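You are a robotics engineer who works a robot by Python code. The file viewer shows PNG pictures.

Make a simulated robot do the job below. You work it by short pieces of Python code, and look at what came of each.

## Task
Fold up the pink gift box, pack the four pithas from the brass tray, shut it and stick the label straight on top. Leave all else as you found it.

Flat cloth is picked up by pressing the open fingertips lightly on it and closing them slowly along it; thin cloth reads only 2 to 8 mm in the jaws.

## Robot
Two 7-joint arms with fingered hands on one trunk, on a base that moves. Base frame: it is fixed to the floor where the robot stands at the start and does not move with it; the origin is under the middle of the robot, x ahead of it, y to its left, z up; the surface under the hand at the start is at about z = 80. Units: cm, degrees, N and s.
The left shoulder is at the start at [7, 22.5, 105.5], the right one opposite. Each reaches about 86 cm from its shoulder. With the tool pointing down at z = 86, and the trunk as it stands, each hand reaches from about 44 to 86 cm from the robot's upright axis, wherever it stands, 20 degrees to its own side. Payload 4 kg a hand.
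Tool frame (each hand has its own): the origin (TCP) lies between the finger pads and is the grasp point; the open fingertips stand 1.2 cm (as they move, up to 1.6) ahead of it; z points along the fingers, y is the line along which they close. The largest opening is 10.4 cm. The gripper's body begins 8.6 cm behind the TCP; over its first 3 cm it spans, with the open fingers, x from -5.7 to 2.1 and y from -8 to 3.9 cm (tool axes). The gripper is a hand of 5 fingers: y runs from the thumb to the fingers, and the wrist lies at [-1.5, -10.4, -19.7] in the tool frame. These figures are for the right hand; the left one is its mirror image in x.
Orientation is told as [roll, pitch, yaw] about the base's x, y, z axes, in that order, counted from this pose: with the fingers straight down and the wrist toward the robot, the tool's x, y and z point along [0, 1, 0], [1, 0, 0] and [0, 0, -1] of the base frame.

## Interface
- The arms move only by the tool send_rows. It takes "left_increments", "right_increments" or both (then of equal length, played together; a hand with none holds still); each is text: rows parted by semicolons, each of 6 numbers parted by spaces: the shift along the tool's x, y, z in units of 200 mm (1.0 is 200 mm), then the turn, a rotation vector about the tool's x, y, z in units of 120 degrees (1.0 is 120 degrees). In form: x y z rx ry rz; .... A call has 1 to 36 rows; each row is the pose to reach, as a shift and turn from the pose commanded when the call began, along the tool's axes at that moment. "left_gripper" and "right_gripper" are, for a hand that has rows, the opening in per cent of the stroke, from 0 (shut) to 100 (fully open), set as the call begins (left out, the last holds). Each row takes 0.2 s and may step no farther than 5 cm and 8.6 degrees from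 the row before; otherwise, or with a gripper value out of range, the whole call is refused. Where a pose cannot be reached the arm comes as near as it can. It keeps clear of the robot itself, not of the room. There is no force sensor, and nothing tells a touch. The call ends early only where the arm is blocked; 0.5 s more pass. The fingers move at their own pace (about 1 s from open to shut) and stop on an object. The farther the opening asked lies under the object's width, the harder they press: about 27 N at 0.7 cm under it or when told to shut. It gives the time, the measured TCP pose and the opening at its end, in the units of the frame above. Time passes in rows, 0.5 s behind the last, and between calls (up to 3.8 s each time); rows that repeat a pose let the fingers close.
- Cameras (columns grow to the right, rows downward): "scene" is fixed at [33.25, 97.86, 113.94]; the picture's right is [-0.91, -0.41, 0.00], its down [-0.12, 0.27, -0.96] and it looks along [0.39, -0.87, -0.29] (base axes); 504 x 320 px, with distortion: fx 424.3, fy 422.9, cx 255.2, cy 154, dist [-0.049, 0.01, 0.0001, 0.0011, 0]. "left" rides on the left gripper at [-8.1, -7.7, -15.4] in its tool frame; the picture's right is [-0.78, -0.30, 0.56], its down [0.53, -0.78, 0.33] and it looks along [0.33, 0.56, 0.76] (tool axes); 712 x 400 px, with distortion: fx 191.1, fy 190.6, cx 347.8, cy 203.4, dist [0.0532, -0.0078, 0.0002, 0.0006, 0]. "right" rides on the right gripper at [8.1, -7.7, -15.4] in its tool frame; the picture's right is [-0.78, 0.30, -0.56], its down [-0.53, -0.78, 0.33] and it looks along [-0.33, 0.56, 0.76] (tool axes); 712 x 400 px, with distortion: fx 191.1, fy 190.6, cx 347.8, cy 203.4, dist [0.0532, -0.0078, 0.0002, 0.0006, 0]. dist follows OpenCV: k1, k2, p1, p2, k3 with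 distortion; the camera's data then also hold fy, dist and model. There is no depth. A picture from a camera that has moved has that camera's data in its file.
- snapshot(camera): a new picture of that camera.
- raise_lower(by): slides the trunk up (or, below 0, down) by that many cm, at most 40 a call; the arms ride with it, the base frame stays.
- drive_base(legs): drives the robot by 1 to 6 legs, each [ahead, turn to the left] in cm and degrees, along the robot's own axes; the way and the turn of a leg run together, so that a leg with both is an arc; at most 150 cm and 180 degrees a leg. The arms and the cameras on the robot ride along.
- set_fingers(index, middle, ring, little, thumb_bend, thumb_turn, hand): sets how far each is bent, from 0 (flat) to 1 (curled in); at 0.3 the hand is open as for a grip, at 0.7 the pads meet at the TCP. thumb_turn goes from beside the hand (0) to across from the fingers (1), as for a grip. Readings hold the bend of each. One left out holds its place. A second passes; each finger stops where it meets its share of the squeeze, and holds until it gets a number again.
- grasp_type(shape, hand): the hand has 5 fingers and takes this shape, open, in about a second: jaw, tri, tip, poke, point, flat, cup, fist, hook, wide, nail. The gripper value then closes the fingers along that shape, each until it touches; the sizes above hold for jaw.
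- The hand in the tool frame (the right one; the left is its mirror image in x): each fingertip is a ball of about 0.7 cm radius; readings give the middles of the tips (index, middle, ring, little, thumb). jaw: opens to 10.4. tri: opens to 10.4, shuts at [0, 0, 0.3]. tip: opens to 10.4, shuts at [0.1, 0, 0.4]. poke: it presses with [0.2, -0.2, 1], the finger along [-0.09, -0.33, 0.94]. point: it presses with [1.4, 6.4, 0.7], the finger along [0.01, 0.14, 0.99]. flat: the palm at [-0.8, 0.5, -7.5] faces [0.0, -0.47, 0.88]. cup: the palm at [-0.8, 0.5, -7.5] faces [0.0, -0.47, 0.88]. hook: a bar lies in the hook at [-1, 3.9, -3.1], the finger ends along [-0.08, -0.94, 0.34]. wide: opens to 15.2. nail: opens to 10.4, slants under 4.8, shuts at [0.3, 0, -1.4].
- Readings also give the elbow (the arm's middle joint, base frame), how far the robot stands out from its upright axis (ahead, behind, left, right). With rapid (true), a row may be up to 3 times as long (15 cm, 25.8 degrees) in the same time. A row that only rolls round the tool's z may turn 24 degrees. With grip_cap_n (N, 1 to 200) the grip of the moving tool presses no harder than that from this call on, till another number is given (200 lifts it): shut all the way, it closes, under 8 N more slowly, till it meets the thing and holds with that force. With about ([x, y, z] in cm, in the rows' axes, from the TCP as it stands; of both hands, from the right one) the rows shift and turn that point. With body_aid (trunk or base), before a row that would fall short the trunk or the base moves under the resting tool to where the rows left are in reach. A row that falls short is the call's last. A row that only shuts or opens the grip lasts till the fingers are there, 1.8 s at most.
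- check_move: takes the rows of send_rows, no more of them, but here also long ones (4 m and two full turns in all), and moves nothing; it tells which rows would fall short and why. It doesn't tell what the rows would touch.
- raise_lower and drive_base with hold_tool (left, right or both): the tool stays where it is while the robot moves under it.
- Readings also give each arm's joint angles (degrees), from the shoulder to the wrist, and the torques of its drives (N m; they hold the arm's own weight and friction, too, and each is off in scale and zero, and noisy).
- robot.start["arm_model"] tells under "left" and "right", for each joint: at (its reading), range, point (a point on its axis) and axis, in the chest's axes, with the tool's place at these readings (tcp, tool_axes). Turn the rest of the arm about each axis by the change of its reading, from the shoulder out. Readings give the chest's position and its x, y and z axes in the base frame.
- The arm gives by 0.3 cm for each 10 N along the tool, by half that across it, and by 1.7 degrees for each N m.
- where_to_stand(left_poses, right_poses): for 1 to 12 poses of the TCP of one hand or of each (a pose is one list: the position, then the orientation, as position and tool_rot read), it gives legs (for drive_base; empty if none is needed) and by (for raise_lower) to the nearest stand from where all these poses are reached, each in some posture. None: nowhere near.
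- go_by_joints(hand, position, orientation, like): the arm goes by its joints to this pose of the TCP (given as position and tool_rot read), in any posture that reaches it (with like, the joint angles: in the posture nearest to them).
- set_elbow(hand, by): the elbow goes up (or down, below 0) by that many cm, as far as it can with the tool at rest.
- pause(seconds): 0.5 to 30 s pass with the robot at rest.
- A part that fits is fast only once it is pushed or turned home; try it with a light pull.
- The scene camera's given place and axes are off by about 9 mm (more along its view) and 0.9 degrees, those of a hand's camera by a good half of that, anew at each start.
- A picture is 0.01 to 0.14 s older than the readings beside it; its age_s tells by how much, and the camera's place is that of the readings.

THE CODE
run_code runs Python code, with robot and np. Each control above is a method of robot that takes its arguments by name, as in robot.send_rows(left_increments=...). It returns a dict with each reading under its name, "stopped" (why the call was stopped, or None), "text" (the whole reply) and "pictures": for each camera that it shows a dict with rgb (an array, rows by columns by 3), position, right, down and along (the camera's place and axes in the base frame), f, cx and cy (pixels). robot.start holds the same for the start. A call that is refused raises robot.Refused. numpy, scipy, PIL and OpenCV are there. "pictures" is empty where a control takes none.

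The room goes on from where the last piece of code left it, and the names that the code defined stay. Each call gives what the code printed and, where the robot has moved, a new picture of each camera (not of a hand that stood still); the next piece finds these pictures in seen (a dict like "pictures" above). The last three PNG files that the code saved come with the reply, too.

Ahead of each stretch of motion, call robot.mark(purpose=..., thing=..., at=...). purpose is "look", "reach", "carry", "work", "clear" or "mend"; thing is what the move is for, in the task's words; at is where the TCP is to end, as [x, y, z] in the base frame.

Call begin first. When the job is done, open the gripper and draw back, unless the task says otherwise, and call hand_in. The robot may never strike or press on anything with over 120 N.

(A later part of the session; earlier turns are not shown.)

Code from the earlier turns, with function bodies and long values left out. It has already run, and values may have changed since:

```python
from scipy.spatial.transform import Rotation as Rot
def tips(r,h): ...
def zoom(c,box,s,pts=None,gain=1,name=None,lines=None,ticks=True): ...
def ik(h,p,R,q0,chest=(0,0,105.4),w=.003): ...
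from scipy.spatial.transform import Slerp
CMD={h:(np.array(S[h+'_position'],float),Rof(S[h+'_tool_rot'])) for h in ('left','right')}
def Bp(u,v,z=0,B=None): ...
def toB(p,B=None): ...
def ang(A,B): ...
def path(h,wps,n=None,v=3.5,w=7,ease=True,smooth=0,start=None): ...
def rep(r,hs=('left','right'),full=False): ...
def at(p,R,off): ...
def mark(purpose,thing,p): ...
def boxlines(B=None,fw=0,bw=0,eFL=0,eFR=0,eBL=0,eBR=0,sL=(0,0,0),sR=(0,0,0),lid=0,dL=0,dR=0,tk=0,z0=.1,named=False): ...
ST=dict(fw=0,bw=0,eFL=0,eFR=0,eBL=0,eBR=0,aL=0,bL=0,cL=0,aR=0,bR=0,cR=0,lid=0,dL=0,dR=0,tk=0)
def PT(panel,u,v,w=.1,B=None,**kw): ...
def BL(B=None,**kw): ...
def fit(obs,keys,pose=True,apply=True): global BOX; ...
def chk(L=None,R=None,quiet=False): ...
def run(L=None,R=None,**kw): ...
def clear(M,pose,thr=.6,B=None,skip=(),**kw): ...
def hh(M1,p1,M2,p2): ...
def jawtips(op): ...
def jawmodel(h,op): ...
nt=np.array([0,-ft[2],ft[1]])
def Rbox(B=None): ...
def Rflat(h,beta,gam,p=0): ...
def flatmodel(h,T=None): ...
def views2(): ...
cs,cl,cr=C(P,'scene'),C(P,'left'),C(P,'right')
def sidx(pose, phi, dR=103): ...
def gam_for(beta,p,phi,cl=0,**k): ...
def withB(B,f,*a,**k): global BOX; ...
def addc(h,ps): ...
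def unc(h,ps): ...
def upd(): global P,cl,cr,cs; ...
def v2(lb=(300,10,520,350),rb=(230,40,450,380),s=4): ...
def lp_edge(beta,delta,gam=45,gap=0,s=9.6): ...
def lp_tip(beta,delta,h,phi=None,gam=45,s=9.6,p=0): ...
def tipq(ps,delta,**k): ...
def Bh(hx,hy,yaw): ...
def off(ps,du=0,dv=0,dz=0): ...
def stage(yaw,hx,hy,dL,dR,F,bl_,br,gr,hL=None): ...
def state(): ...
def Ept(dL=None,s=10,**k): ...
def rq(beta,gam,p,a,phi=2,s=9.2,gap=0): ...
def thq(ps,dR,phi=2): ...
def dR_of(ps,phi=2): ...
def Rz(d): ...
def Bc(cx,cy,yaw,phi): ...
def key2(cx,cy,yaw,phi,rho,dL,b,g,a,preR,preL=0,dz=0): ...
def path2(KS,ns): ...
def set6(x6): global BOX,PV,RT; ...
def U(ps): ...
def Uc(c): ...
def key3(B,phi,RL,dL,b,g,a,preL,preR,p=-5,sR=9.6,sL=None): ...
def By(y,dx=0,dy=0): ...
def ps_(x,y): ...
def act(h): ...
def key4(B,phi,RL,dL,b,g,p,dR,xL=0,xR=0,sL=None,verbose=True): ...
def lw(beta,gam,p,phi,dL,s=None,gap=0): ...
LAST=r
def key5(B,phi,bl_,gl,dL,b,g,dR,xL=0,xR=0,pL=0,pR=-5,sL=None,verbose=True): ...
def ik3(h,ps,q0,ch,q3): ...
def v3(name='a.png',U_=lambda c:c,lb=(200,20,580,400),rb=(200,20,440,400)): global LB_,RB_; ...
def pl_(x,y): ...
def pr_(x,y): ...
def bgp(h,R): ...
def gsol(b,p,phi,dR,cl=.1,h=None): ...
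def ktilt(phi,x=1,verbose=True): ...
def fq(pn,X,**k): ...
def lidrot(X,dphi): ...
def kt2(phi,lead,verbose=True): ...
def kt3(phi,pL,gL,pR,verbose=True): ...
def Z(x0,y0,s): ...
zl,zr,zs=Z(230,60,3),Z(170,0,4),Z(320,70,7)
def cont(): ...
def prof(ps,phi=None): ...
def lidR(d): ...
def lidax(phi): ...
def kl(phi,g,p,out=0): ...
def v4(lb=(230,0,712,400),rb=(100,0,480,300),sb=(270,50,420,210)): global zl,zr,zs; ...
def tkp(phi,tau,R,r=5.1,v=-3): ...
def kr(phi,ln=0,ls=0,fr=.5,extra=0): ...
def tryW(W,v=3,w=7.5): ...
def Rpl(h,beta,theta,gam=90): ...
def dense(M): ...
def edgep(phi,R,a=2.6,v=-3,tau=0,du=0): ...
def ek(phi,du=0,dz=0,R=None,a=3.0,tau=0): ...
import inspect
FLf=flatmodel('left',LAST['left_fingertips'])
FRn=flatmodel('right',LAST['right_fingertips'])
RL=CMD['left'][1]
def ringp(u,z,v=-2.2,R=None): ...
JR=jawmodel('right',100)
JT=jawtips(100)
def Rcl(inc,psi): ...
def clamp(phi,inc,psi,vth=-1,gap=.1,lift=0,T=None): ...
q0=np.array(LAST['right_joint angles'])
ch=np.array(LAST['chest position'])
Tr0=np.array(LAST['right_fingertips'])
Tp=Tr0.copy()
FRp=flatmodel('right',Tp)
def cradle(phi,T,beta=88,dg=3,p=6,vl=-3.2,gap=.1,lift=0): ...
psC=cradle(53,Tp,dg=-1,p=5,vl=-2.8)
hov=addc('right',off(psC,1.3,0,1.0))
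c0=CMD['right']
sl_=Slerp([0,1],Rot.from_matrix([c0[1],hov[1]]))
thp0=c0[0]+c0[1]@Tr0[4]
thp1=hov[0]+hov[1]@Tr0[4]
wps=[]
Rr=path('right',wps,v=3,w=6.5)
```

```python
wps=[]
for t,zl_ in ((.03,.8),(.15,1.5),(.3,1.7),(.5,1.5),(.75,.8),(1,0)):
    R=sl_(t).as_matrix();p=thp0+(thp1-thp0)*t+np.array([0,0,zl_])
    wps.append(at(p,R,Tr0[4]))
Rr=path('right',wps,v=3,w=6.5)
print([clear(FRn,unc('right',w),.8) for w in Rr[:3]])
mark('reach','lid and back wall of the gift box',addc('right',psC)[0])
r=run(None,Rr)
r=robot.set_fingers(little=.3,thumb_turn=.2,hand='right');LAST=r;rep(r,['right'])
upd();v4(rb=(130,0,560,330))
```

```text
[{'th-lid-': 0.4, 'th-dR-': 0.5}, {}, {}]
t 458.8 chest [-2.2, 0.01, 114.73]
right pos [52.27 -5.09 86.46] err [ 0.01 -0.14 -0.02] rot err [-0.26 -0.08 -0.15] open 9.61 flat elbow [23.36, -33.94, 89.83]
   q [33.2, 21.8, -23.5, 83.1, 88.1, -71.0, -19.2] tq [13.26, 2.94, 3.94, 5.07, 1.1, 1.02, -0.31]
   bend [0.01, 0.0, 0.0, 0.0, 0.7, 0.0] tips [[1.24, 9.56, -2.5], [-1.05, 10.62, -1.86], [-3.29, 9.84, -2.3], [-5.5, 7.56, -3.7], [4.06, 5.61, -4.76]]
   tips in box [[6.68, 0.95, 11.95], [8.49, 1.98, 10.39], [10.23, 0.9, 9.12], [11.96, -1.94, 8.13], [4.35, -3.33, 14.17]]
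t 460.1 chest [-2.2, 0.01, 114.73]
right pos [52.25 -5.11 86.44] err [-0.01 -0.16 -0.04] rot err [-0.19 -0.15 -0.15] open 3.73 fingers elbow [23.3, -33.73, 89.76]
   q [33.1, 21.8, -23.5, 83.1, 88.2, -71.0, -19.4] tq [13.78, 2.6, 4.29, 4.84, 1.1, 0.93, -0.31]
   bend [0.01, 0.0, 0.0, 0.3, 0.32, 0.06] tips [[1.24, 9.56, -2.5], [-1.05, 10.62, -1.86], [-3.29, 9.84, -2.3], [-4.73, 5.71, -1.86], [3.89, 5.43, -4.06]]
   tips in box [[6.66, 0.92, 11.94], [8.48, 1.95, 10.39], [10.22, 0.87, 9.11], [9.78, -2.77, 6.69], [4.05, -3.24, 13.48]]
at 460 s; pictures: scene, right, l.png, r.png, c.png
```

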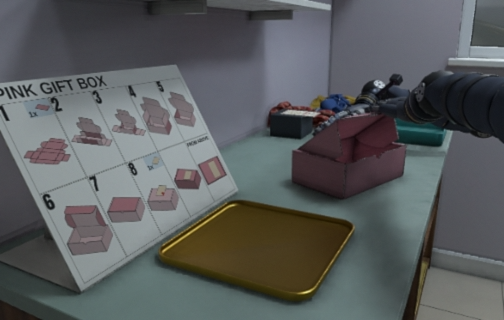

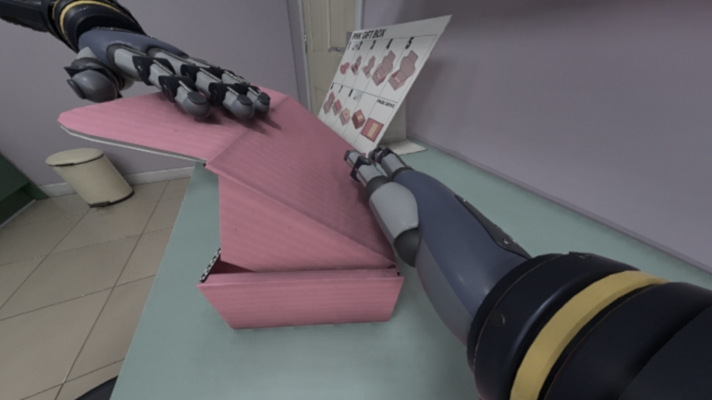

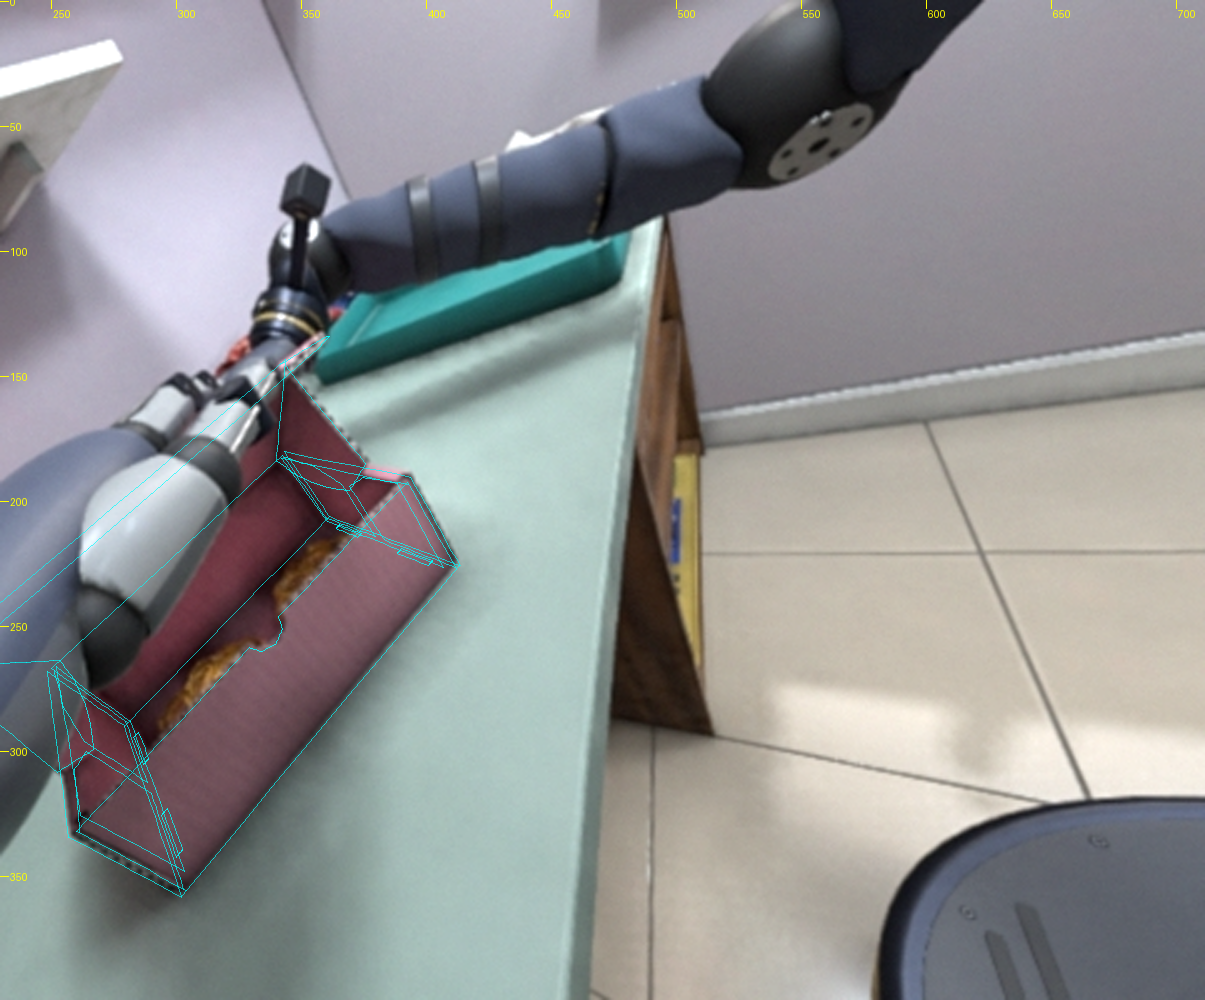

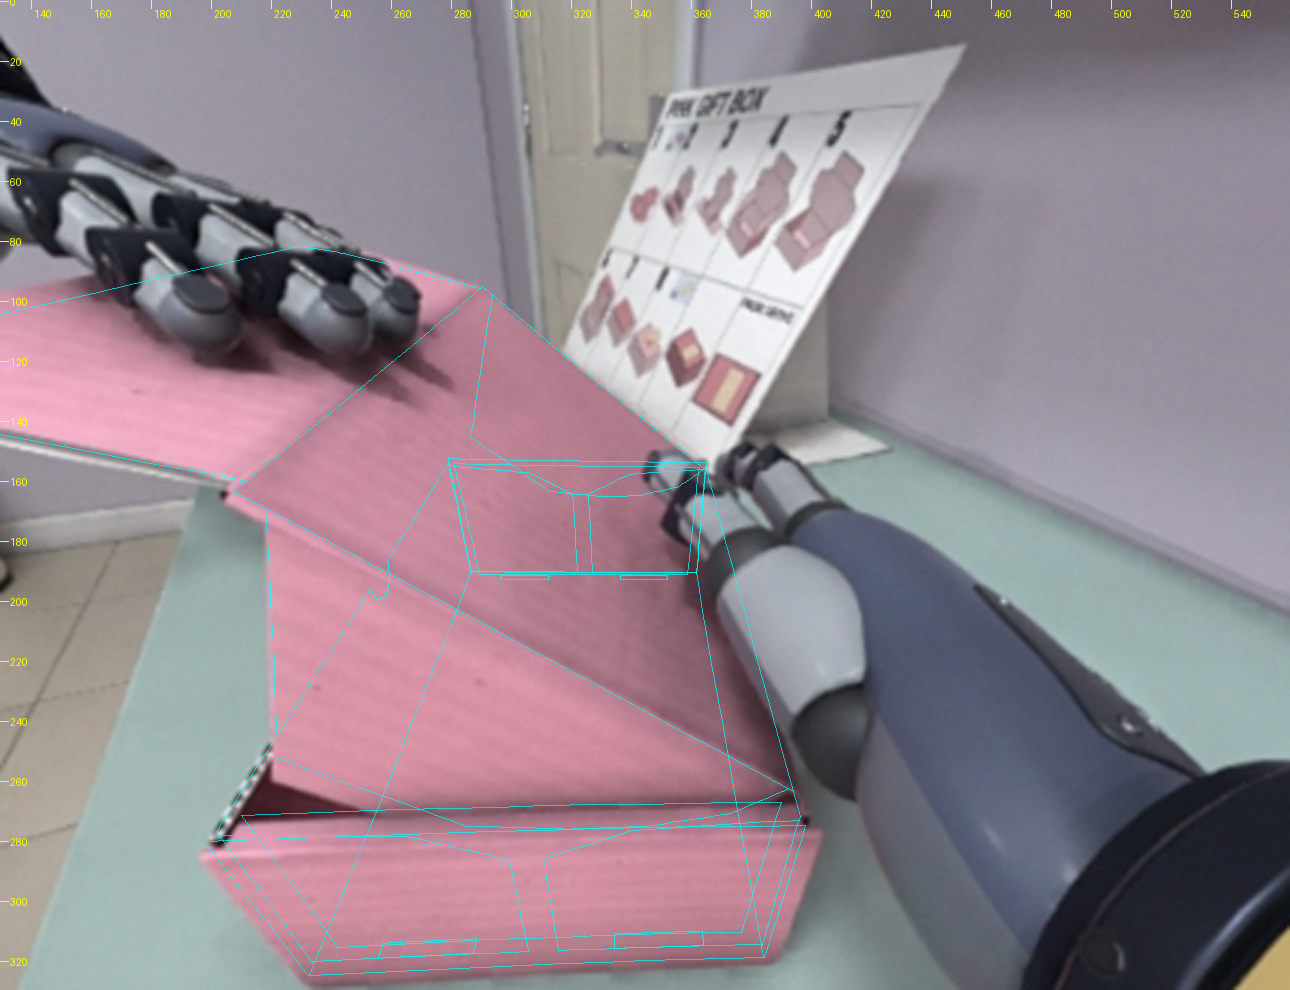

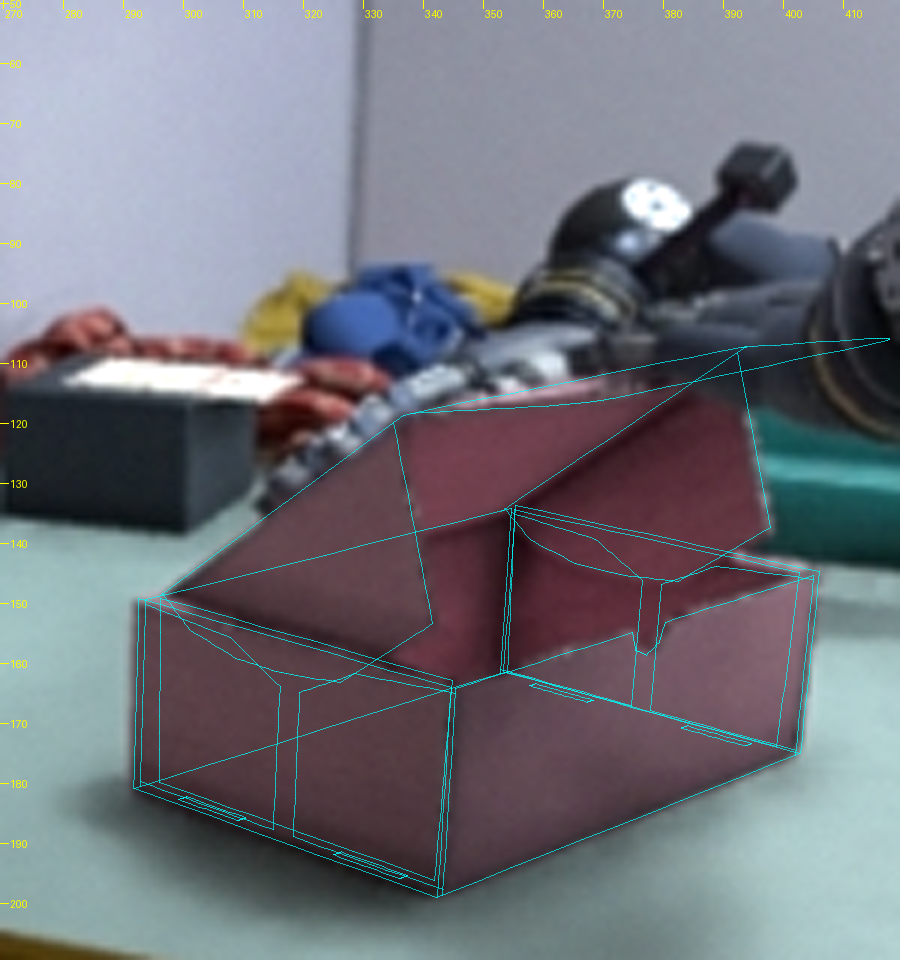

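```python
def circ(c,P,r=.7):
    d=P-c['position'];d/=np.linalg.norm(d);a=np.cross(d,[0,0,1.]);a/=np.linalg.norm(a);b=np.cross(d,a)
    return [P+r*(a*np.cos(t)+b*np.sin(t)) for t in np.linspace(0,2*np.pi,20)]
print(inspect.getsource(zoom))
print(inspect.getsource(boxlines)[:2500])
```

```text
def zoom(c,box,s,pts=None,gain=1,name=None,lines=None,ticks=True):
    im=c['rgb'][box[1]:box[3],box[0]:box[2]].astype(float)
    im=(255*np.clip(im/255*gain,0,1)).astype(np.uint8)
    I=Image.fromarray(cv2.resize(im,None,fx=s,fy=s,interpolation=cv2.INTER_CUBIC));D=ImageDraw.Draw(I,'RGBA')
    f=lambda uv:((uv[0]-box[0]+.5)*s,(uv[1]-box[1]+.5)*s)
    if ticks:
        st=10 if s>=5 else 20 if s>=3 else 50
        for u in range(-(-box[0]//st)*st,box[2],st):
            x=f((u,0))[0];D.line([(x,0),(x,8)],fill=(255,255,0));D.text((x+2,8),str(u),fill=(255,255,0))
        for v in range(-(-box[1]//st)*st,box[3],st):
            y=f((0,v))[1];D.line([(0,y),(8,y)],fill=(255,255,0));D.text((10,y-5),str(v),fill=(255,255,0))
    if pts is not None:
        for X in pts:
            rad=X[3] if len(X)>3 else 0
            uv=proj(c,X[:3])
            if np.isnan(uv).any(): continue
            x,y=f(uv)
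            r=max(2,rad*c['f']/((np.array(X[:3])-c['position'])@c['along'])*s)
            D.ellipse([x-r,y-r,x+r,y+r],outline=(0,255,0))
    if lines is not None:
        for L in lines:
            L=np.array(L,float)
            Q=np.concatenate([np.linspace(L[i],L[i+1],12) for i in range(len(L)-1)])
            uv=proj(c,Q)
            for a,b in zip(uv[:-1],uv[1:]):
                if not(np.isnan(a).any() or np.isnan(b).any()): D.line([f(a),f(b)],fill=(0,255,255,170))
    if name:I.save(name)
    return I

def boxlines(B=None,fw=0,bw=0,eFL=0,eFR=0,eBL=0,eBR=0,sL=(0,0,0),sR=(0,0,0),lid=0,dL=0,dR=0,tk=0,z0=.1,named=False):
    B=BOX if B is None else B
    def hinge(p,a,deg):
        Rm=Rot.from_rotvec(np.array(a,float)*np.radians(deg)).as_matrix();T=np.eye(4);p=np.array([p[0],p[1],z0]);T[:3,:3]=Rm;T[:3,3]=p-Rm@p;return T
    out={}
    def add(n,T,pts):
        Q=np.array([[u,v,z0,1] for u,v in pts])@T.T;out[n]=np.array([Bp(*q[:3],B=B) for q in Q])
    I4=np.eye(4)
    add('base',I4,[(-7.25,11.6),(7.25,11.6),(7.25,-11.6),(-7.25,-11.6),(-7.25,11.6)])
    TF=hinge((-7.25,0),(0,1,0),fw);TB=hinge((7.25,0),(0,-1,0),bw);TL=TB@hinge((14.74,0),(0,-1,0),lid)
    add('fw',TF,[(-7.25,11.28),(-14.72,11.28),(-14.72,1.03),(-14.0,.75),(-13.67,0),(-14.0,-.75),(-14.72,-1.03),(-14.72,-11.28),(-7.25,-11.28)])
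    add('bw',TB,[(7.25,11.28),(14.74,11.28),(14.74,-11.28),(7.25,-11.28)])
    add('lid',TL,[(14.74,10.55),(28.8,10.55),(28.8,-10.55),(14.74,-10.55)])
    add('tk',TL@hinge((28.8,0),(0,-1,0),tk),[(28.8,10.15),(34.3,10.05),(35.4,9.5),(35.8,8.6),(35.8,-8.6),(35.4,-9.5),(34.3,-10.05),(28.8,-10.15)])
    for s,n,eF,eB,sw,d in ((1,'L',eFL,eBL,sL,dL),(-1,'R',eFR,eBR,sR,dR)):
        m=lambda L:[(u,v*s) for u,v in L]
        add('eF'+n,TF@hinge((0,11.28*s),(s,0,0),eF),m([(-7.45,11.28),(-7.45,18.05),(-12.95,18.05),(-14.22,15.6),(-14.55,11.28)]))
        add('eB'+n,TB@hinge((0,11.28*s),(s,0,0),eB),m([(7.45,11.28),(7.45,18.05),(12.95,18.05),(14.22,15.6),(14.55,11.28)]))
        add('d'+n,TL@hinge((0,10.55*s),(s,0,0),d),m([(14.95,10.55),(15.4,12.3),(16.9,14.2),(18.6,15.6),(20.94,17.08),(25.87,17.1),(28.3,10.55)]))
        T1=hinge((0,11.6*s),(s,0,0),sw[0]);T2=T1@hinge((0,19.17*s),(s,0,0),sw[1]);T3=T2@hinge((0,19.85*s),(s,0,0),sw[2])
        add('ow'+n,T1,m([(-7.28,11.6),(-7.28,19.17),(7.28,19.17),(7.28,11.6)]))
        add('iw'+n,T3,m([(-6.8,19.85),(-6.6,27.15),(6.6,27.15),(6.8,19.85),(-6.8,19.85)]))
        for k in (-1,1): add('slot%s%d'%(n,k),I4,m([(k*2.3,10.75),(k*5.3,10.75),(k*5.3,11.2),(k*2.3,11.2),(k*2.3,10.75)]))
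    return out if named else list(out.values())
at 460 s; pictures: none, as the robot has not moved
```

```python
def tp4(h): return [np.r_[p,.7] for p in tips(LAST,h)]
def vr(box=(40,60,420,335),s=3.6,name='r.png'):
    global zr
    zoom(cr,box,s,gain=1.3,lines=BL(),pts=tp4('left')+tp4('right'),name=name);zr=Z(box[0],box[1],s)
vr()
zoom(cr,(45,75,300,190),6,gain=1.3,name='r0.png')
```

```text
at 460 s; pictures: r.png, r0.png
```

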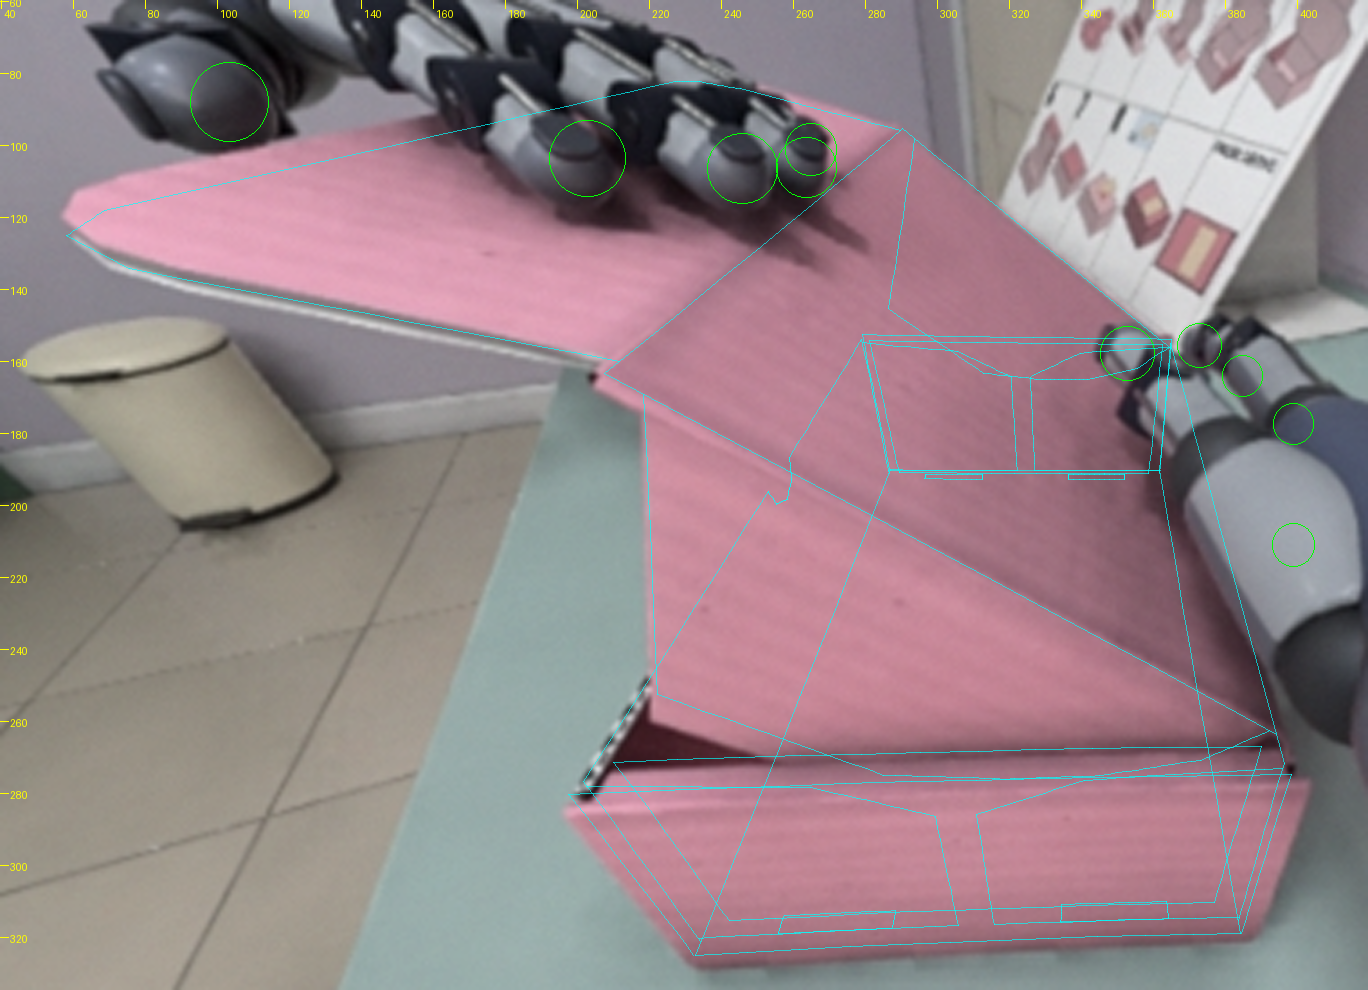

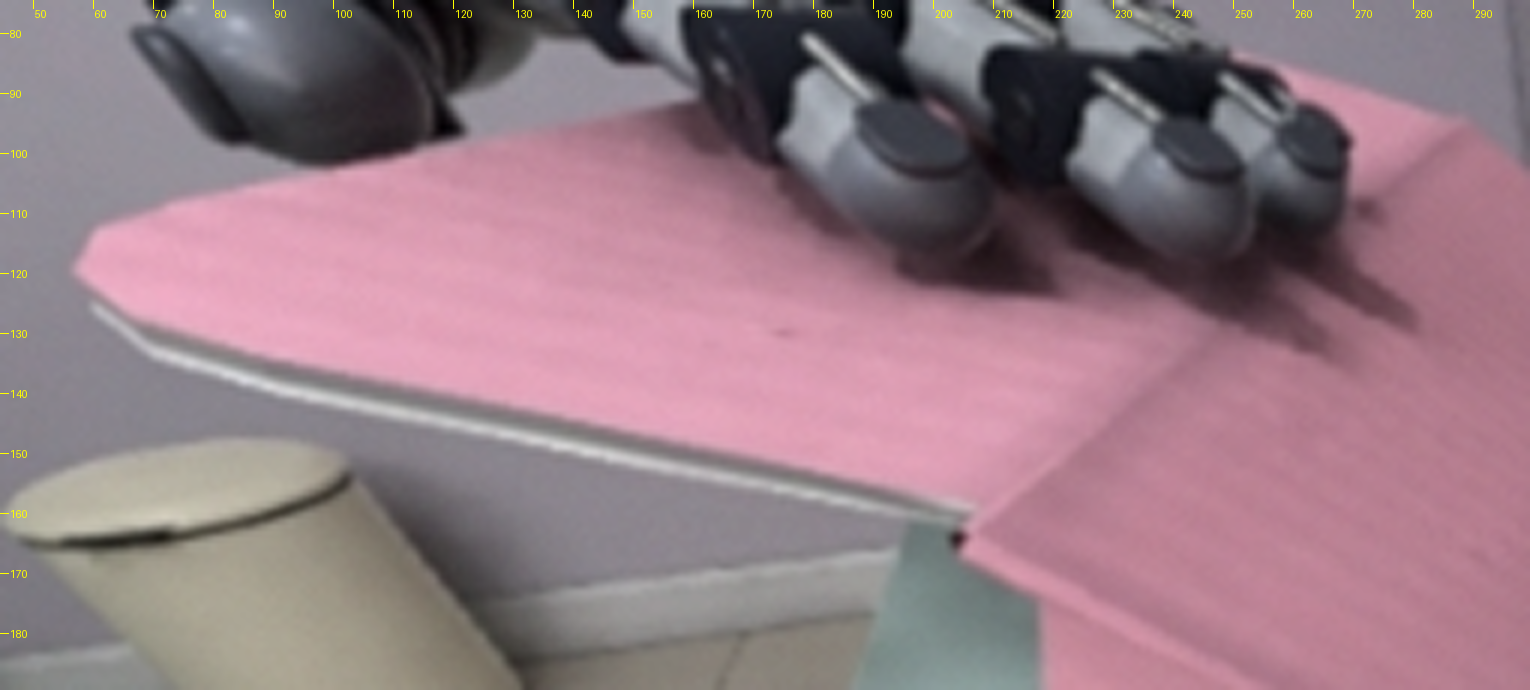

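```python
Tr=np.array(LAST['right_fingertips']);FRp=flatmodel('right',Tr);Tl=np.array(LAST['left_fingertips']);RING=Tl[2].copy();FLf=flatmodel('left',Tl)
for dg in (-2,0,2,4):
    ps=cradle(55,Tr,dg=dg,p=5,vl=-2.8,gap=.05)
    print(dg,np.round(toB(ps[0]+Tr@ps[1].T),1).tolist(),clear(FRp,ps,.7,lid=55))
for b,g in ((30,70),(30,73),(33,72),(28,72)):
    R=Rflat('left',b,g,0);print(b,g,np.round((Rbox().T@R@(Tl-Tl[2]).T).T,2).tolist())
ql=np.array(LAST['left_joint angles'])
RN=Rflat('left',30,73,0)
for u,z in ((-10.6,18.1),(-10.3,13.5),(-7,11),(-6.6,9.5)):
    ps=at(Bp(u,-3.8,z),RN,RING);q,e=ik('left',ps[0],ps[1],ql,ch);print(q.round(),round(e,2))
```

```text
-2 [[4.9, 0.9, 10.5], [6.7, 1.9, 9.0], [8.5, 0.8, 7.7], [8.1, -2.8, 5.3], [2.3, -3.3, 12.0]] {'lit-bw-': 0.0, 'lit2-bw-': 0.4, 'lit1-bw-': 0.3, 'ring-bw-': 0.5, 'idx-lid-': 0.3, 'ring-lid-': 0.5, 'mid-lid-': 0.0, 'th2-lid-': -0.0, 'th-lid-': -0.1, 'th2-dR+': 0.1}
0 [[4.7, 0.9, 10.8], [6.6, 1.9, 9.3], [8.4, 0.8, 8.1], [8.1, -2.8, 5.7], [2.0, -3.3, 12.2]] {'lit-bw-': 0.0, 'lit2-bw-': 0.4, 'lit1-bw-': 0.3, 'ring-bw-': 0.5, 'idx-lid-': 0.4, 'ring-lid-': 0.5, 'mid-lid-': 0.2, 'th2-lid-': 0.0, 'lit2-lid-': 0.6, 'lit1-lid-': 0.6, 'th-lid-': -0.1, 'th2-dR+': 0.1}
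2 [[4.5, 0.9, 11.0], [6.4, 1.9, 9.6], [8.3, 0.8, 8.5], [8.1, -2.8, 6.0], [1.8, -3.3, 12.3]] {'lit-bw-': 0.0, 'lit2-bw-': 0.4, 'lit1-bw-': 0.3, 'ring-bw-': 0.6, 'idx-lid-': 0.4, 'ring-lid-': 0.6, 'mid-lid-': 0.4, 'lit-lid+': 0.6, 'th2-lid-': 0.1, 'lit2-lid-': 0.4, 'lit1-lid-': 0.4, 'th-lid-': -0.1, 'th2-dR+': 0.2}
4 [[4.3, 0.9, 11.2], [6.3, 1.9, 9.9], [8.2, 0.9, 8.9], [8.1, -2.8, 6.4], [1.6, -3.3, 12.5]] {'lit-bw-': 0.0, 'lit2-bw-': 0.3, 'lit1-bw-': 0.3, 'idx-lid-': 0.5, 'mid-lid-': 0.6, 'lit-lid-': 0.4, 'th2-lid-': 0.1, 'lit2-lid-': 0.3, 'lit1-lid-': 0.4, 'th-lid-': -0.1, 'th2-dR+': 0.2}
30 70 [[-2.13, -3.48, 1.58], [-0.15, -2.27, 0.89], [0.0, 0.0, 0.0], [-1.2, 3.01, -0.73], [-7.54, -3.57, 2.61]]
30 73 [[-2.17, -3.55, 1.37], [-0.17, -2.31, 0.78], [0.0, 0.0, 0.0], [-1.19, 3.04, -0.62], [-7.61, -3.68, 2.25]]
33 72 [[-2.34, -3.41, 1.44], [-0.28, -2.28, 0.81], [0.0, 0.0, 0.0], [-1.03, 3.09, -0.66], [-7.77, -3.24, 2.37]]
28 72 [[-2.04, -3.6, 1.44], [-0.08, -2.3, 0.81], [0.0, 0.0, 0.0], [-1.3, 2.98, -0.66], [-7.46, -3.9, 2.37]]
[ 39.  70. -64. 144.  44. -24.  39.] 0.03
[ 29.  67. -62. 139.  40. -21.  34.] 0.01
[ 31.  60. -65. 131.  43. -20.  28.] 0.01
[ 30.  59. -65. 129.  43. -19.  26.] 0.01
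at 460 s; pictures: none, as the robot has not moved
```

```python
RN=Rflat('left',32,71,0);print(np.round((Rbox().T@RN@(Tl-Tl[2]).T).T,2).tolist())
VN=-2.6
def nk(u,z,R=None,v=None): return addc('left',at(Bp(u,VN if v is None else v,z),RN if R is None else R,RING))
RC=addc('right',cradle(56,Tr,dg=1,p=6,vl=-2.8,gap=.0))
print(np.round(toB(RC[0]+Tr@RC[1].T),1).tolist(),clear(FRp,unc('right',RC),.7,lid=54))
Rh=Slerp([0,1],Rot.from_matrix([RL,RN]))(.25).as_matrix()
KS=[(CMD['left'],RC),(nk(-5.5,18.4,RL,-2.2),RC),(nk(-9.6,19.2,Rh,-2.4),RC),(nk(-10.55,18.9),RC),(nk(-10.6,18.0),RC)]
L,Rr=path2(KS,[4,2,2.5,2,1.5])
print(len(L),chk(L,Rr))
for w in L:
    ps=unc('left',w);print(np.round(toB(ps[0]+ps[1]@RING),1),clear(FLf,ps,.3,lid=53,tk=18),round(ik('left',ps[0],ps[1],ql,ch)[0][3]))
```

```text
[[-2.27, -3.43, 1.51], [-0.24, -2.28, 0.85], [0.0, 0.0, 0.0], [-1.09, 3.06, -0.69], [-7.69, -3.34, 2.49]]
[[4.4, 1.1, 10.8], [6.3, 2.2, 9.4], [8.2, 1.1, 8.3], [8.0, -2.6, 5.9], [1.7, -3.0, 12.2]] {'lit-bw-': -0.0, 'lit2-bw-': 0.3, 'lit1-bw-': 0.3, 'ring-bw-': 0.4, 'idx-lid-': 0.2, 'ring-lid-': 0.4, 'mid-lid-': 0.2, 'lit-lid+': 0.6, 'th2-lid-': -0.1, 'lit2-lid-': 0.4, 'lit1-lid-': 0.4, 'th-lid-': -0.3, 'th2-dR+': 0.1}
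13 rows: every row is in reach
13 True
[-3.4 -2.1 17.2] {'lit-lid-': 0.2, 'palm-tk-': -1.1, 'lit-tk-': 0.0, 'ring2-tk-': -0.9, 'lit2-tk-': -1.0, 'idx2-tk-': -0.1, 'lit1-tk-': 0.1, 'th-tk+': 0.0, 'mid2-tk-': -0.5} 129
[-3.4 -2.1 17.2] {'lit-lid-': 0.2, 'palm-tk-': -1.1, 'lit-tk-': 0.0, 'ring2-tk-': -0.9, 'lit2-tk-': -1.0, 'idx2-tk-': -0.1, 'lit1-tk-': 0.1, 'th-tk+': 0.0, 'mid2-tk-': -0.5} 129
[-3.4 -2.1 17.2] {'lit-lid-': 0.2, 'palm-tk-': -1.1, 'lit-tk-': 0.0, 'ring2-tk-': -0.9, 'lit2-tk-': -1.0, 'idx2-tk-': -0.1, 'lit1-tk-': 0.1, 'th-tk+': 0.0, 'mid2-tk-': -0.5} 129
[-3.4 -2.1 17.2] {'lit-lid-': 0.2, 'palm-tk-': -1.1, 'lit-tk-': 0.0, 'ring2-tk-': -0.9, 'lit2-tk-': -1.0, 'idx2-tk-': -0.1, 'lit1-tk-': 0.1, 'th-tk+': 0.0, 'mid2-tk-': -0.5} 129
[-4.1 -2.1 17.6] {'palm-tk-': -0.9, 'lit-tk-': 0.2, 'ring2-tk-': -0.5, 'lit2-tk-': -0.8, 'lit1-tk-': 0.2, 'mid2-tk-': -0.1} 130
[-5.2 -2.2 18.2] {'lit2-tk-': -0.2, 'ring2-tk-': 0.2, 'palm-tk-': 0.1} 132
[-6.7 -2.3 18.6] {'lit-tk-': 0.3, 'lit2-tk-': 0.3} 135
[-8.4 -2.3 19. ] {'lit-tk-': -0.0, 'lit1-tk-': 0.2} 138
[-9.7 -2.4 19.2] {'lit-tk-': -0.3} 141
[-10.2  -2.5  19. ] {'lit-tk+': -0.1, 'ring-tk-': 0.0} 141
[-10.6  -2.6  18.7] {'lit-tk+': 0.3, 'ring-tk-': -0.4} 142
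[-10.6  -2.6  18.2] {'ring-tk+': -0.7, 'mid-tk-': 0.0} 141
[-10.6  -2.6  18. ] {'ring-tk+': -0.5, 'mid-tk-': -0.2} 141
at 460 s; pictures: scene
```

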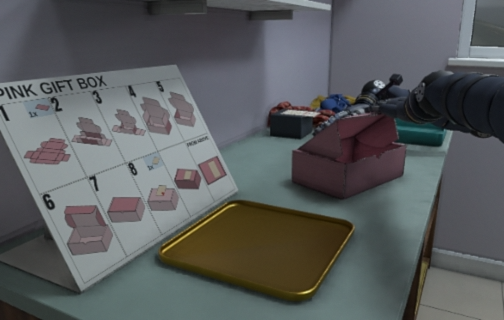

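```python
mark('work','lid of the gift box',RC[0])
r=run(None,path('right',[RC],n=5))
upd();vr()
zoom(cs,(270,70,420,210),6,gain=1.5,lines=BL(),pts=tp4('right'),name='c.png');zs=Z(270,70,6)
```

```text
t 461.5 chest [-2.17, -0.02, 114.73]
right pos [50.84 -4.66 85.24] err [ 0.11 -0.34  0.07] rot err [ 0.08  0.25 -0.57] open 3.65 fingers elbow [21.66, -34.78, 89.21]
   q [30.3, 22.9, -24.7, 88.3, 84.6, -68.6, -19.6] tq [11.85, 2.43, 2.75, 4.67, 0.82, 0.55, -0.39]
   bend [0.01, 0.0, 0.0, 0.3, 0.32, 0.1] tips [[1.24, 9.56, -2.5], [-1.05, 10.62, -1.86], [-3.29, 9.84, -2.3], [-4.73, 5.71, -1.86], [3.79, 5.53, -4.29]]
   tips in box [[4.76, 0.85, 10.84], [6.69, 1.86, 9.41], [8.52, 0.76, 8.3], [8.28, -2.93, 5.92], [2.25, -3.3, 12.41]]
at 462 s; pictures: scene, right, r.png, c.png
```

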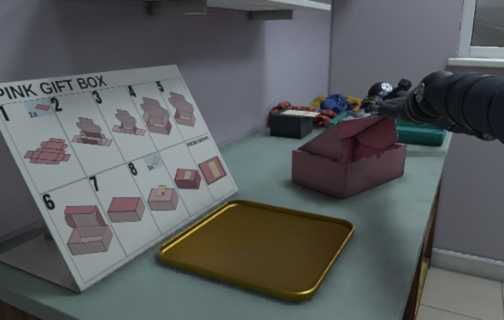

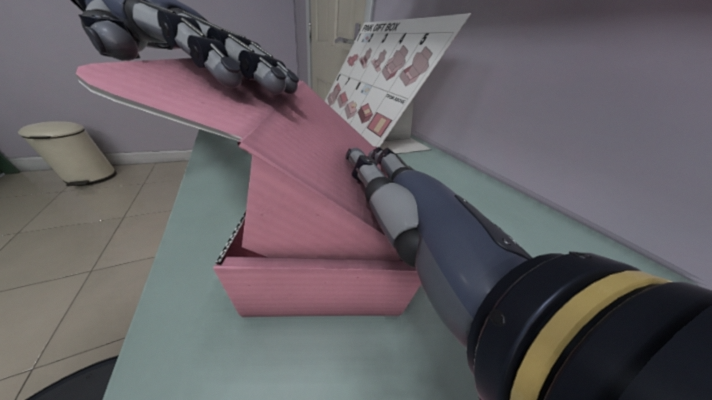

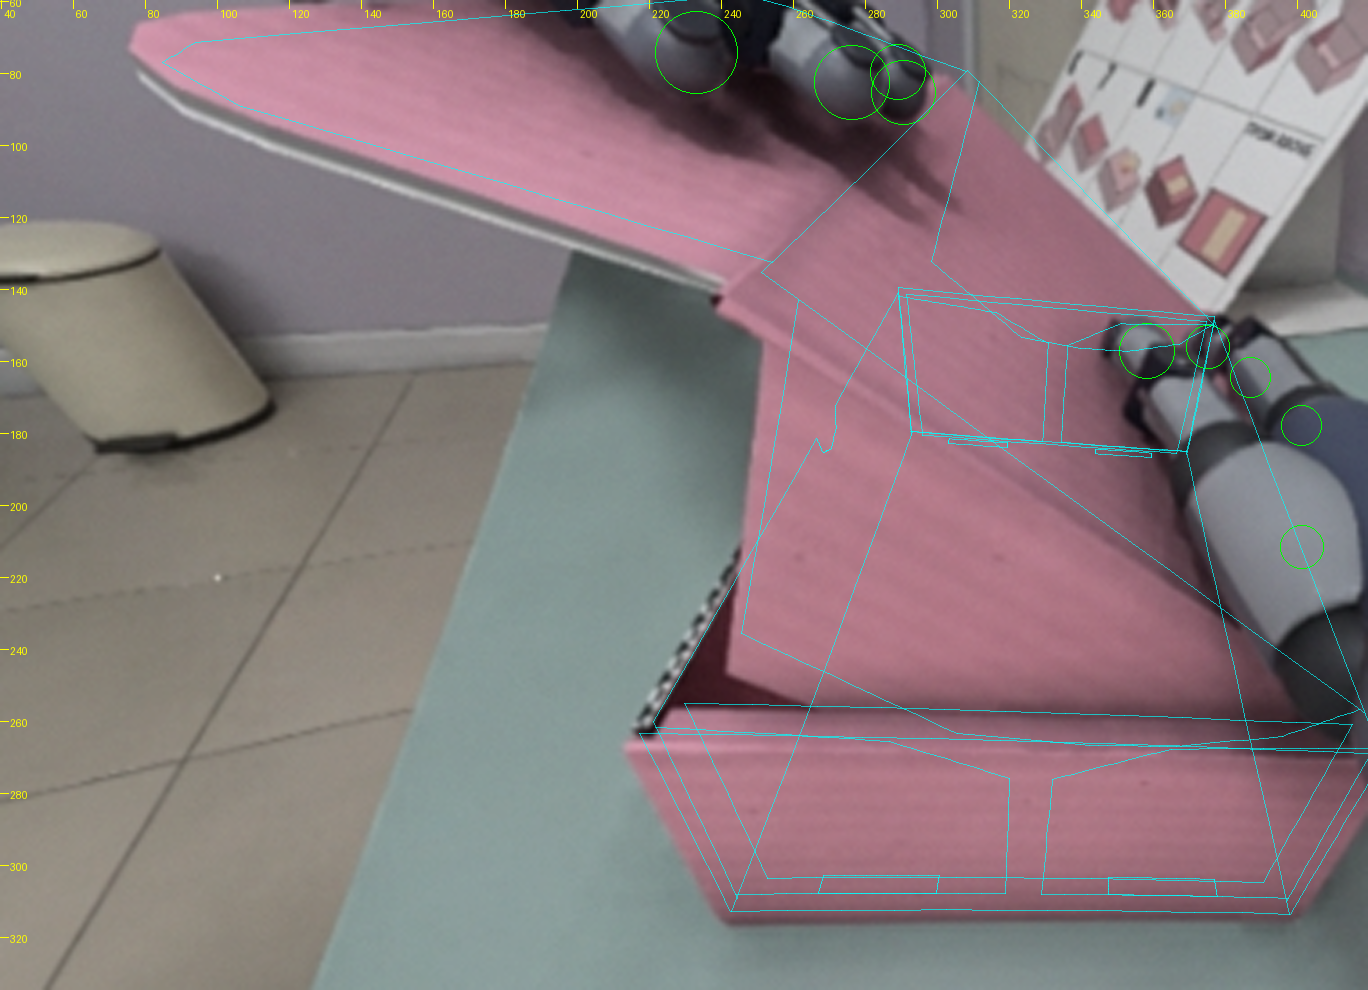

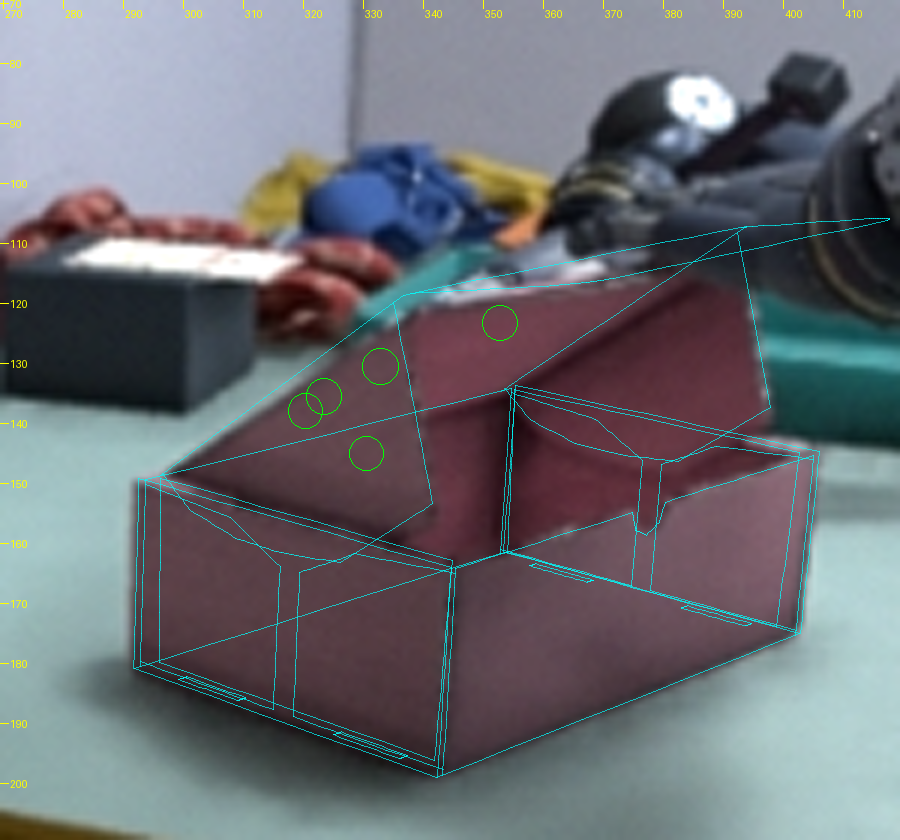

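```python
obs=[(cr,'lid',(28.85,-10.6),zr(718,302)),(cr,'tk',(35.8,-8.6,0),zr(145,25)),(cr,'tk',((29,-10.15,.1),(34,-10.07,.1)),zr(270,145)),(cr,'tk',((29,-10.15,.1),(34,-10.07,.1)),zr(500,222)),(cr,'dR',(25.87,-17.1),zr(727,672)),
(cr,'owR',(-7.28,-19.17,0),zr(626,748)),(cr,'base',(-7.3,-11.7,0),zr(727,922)),(cr,'base',(7.3,-11.7,0),zr(1292,917)),
(cs,'lid',(28.85,10.6),zs(408,318)),(cs,'base',(-7.3,11.7,0),zs(440,780)),(cs,'base',(7.3,11.7,0),zs(135,670)),(cs,'base',(-7.3,-11.7,0),zs(800,637))]
fit(obs,['lid','tk'])
vr((40,20,420,335),3.4)
state()
```

```text
box [ 51.94   2.26  79.92 -24.55] {'lid': 54.4, 'tk': 19.4} res [2.7, 0.7, 0.8, 0.3, 3.7, 1.3, 1.4, 2.4, 1.7, 0.3, 0.2, 1.1]
{'lit-lid-': 0.6, 'ring-lid-': 0.8, 'mid-lid-': 1.1, 'idx-tk-': 0.8, 'ring-tk-': 0.8, 'palm-tk-': -0.4, 'idx1-tk-': 1.0, 'mid-tk-': 1.1, 'ring1-tk-': 1.1, 'lit-tk-': 0.5, 'ring2-tk-': -0.4, 'lit2-tk-': -0.4, 'idx2-tk-': 0.4, 'lit1-tk-': 0.7, 'th-tk-': 0.1, 'mid2-tk-': -0.0} [[-6.06, -5.42, 17.89], [-3.92, -4.3, 17.61], [-3.5, -1.93, 17.2], [-4.27, 1.34, 17.14], [-11.53, -5.16, 18.43]]
{'ring-bw-': 0.8, 'mid-bw+': 1.1, 'lit-bw-': 0.4, 'lit2-bw-': 0.6, 'lit1-bw-': 0.6, 'idx-lid-': 0.5, 'ring-lid-': 0.8, 'mid-lid-': 0.4, 'lit-lid-': 0.9, 'th2-lid-': 0.2, 'lit2-lid-': 0.7, 'lit1-lid-': 0.7, 'th-lid-': 0.3, 'th2-dR+': 0.3} [[4.87, 0.97, 10.84], [6.8, 1.98, 9.41], [8.63, 0.88, 8.3], [8.39, -2.8, 5.92], [2.37, -3.18, 12.41]]
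at 462 s; pictures: r.png
```

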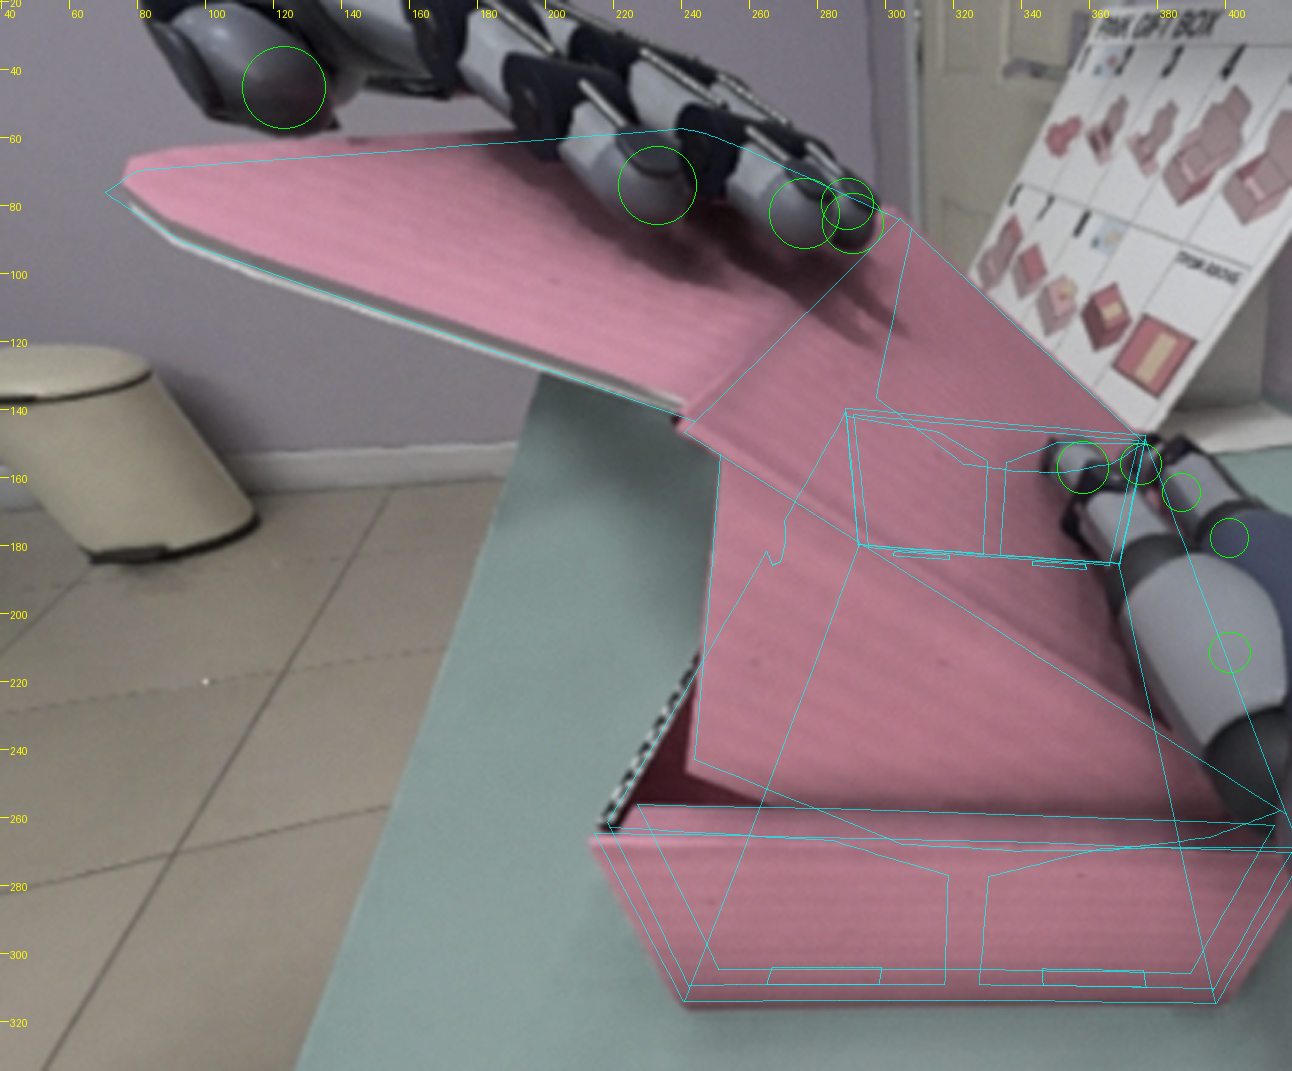

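```python
L=path('left',[nk(-5.5,18.1,RL,-2.1),nk(-9.4,18.7,Rh,-2.4),nk(-10.25,18.6),nk(-10.35,17.9)],n=9)
mark('reach','edge of the tuck flap',L[-1][0])
r=run(L)
upd();vr((40,20,420,335),3.4)
zoom(cs,(270,70,420,210),6,gain=1.5,lines=BL(),pts=tp4('left'),name='c.png')
rep(r,['right'])
```

```text
t 463.8 chest [-2.2, 0.02, 114.73]
left pos [32.83  7.56 92.4 ] err [-0.35  0.05  0.04] rot err [ 0.05 -0.65 -0.11] open 9.58 flat elbow [13.48, 53.91, 107.57]
   q [47.0, 73.8, -72.1, 141.2, 58.1, -17.3, 26.9] tq [6.7, 4.25, 4.32, 2.78, 0.09, 0.66, 0.17]
   bend [0.01, 0.0, 0.0, 0.01, 0.7, 0.0] tips [[-1.06, 9.65, -2.51], [1.1, 10.65, -2.02], [3.32, 9.7, -2.38], [5.41, 7.48, -3.56], [-4.02, 5.57, -4.73]]
   tips in box [[-12.83, -6.01, 19.3], [-10.79, -4.85, 18.66], [-10.54, -2.57, 17.83], [-11.62, 0.44, 17.14], [-18.26, -5.91, 20.22]]
t 463.8 chest [-2.2, 0.02, 114.73]
right pos [50.71 -4.39 85.15] err [-0.02 -0.07 -0.02] rot err [-0.12  0.17 -0.43] open 3.75 fingers elbow [21.89, -34.41, 89.11]
   q [30.3, 22.8, -24.9, 88.3, 84.4, -68.7, -19.6] tq [12.89, 2.64, 4.1, 4.6, 1.0, 1.05, -0.27]
   bend [0.01, 0.0, 0.0, 0.3, 0.32, 0.05] tips [[1.24, 9.56, -2.5], [-1.05, 10.62, -1.86], [-3.29, 9.84, -2.3], [-4.73, 5.71, -1.86], [3.85, 5.38, -4.27]]
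   tips in box [[4.61, 1.19, 10.74], [6.53, 2.2, 9.31], [8.38, 1.1, 8.21], [8.15, -2.6, 5.84], [2.01, -3.09, 12.29]]
at 464 s; pictures: scene, left, r.png, c.png
```

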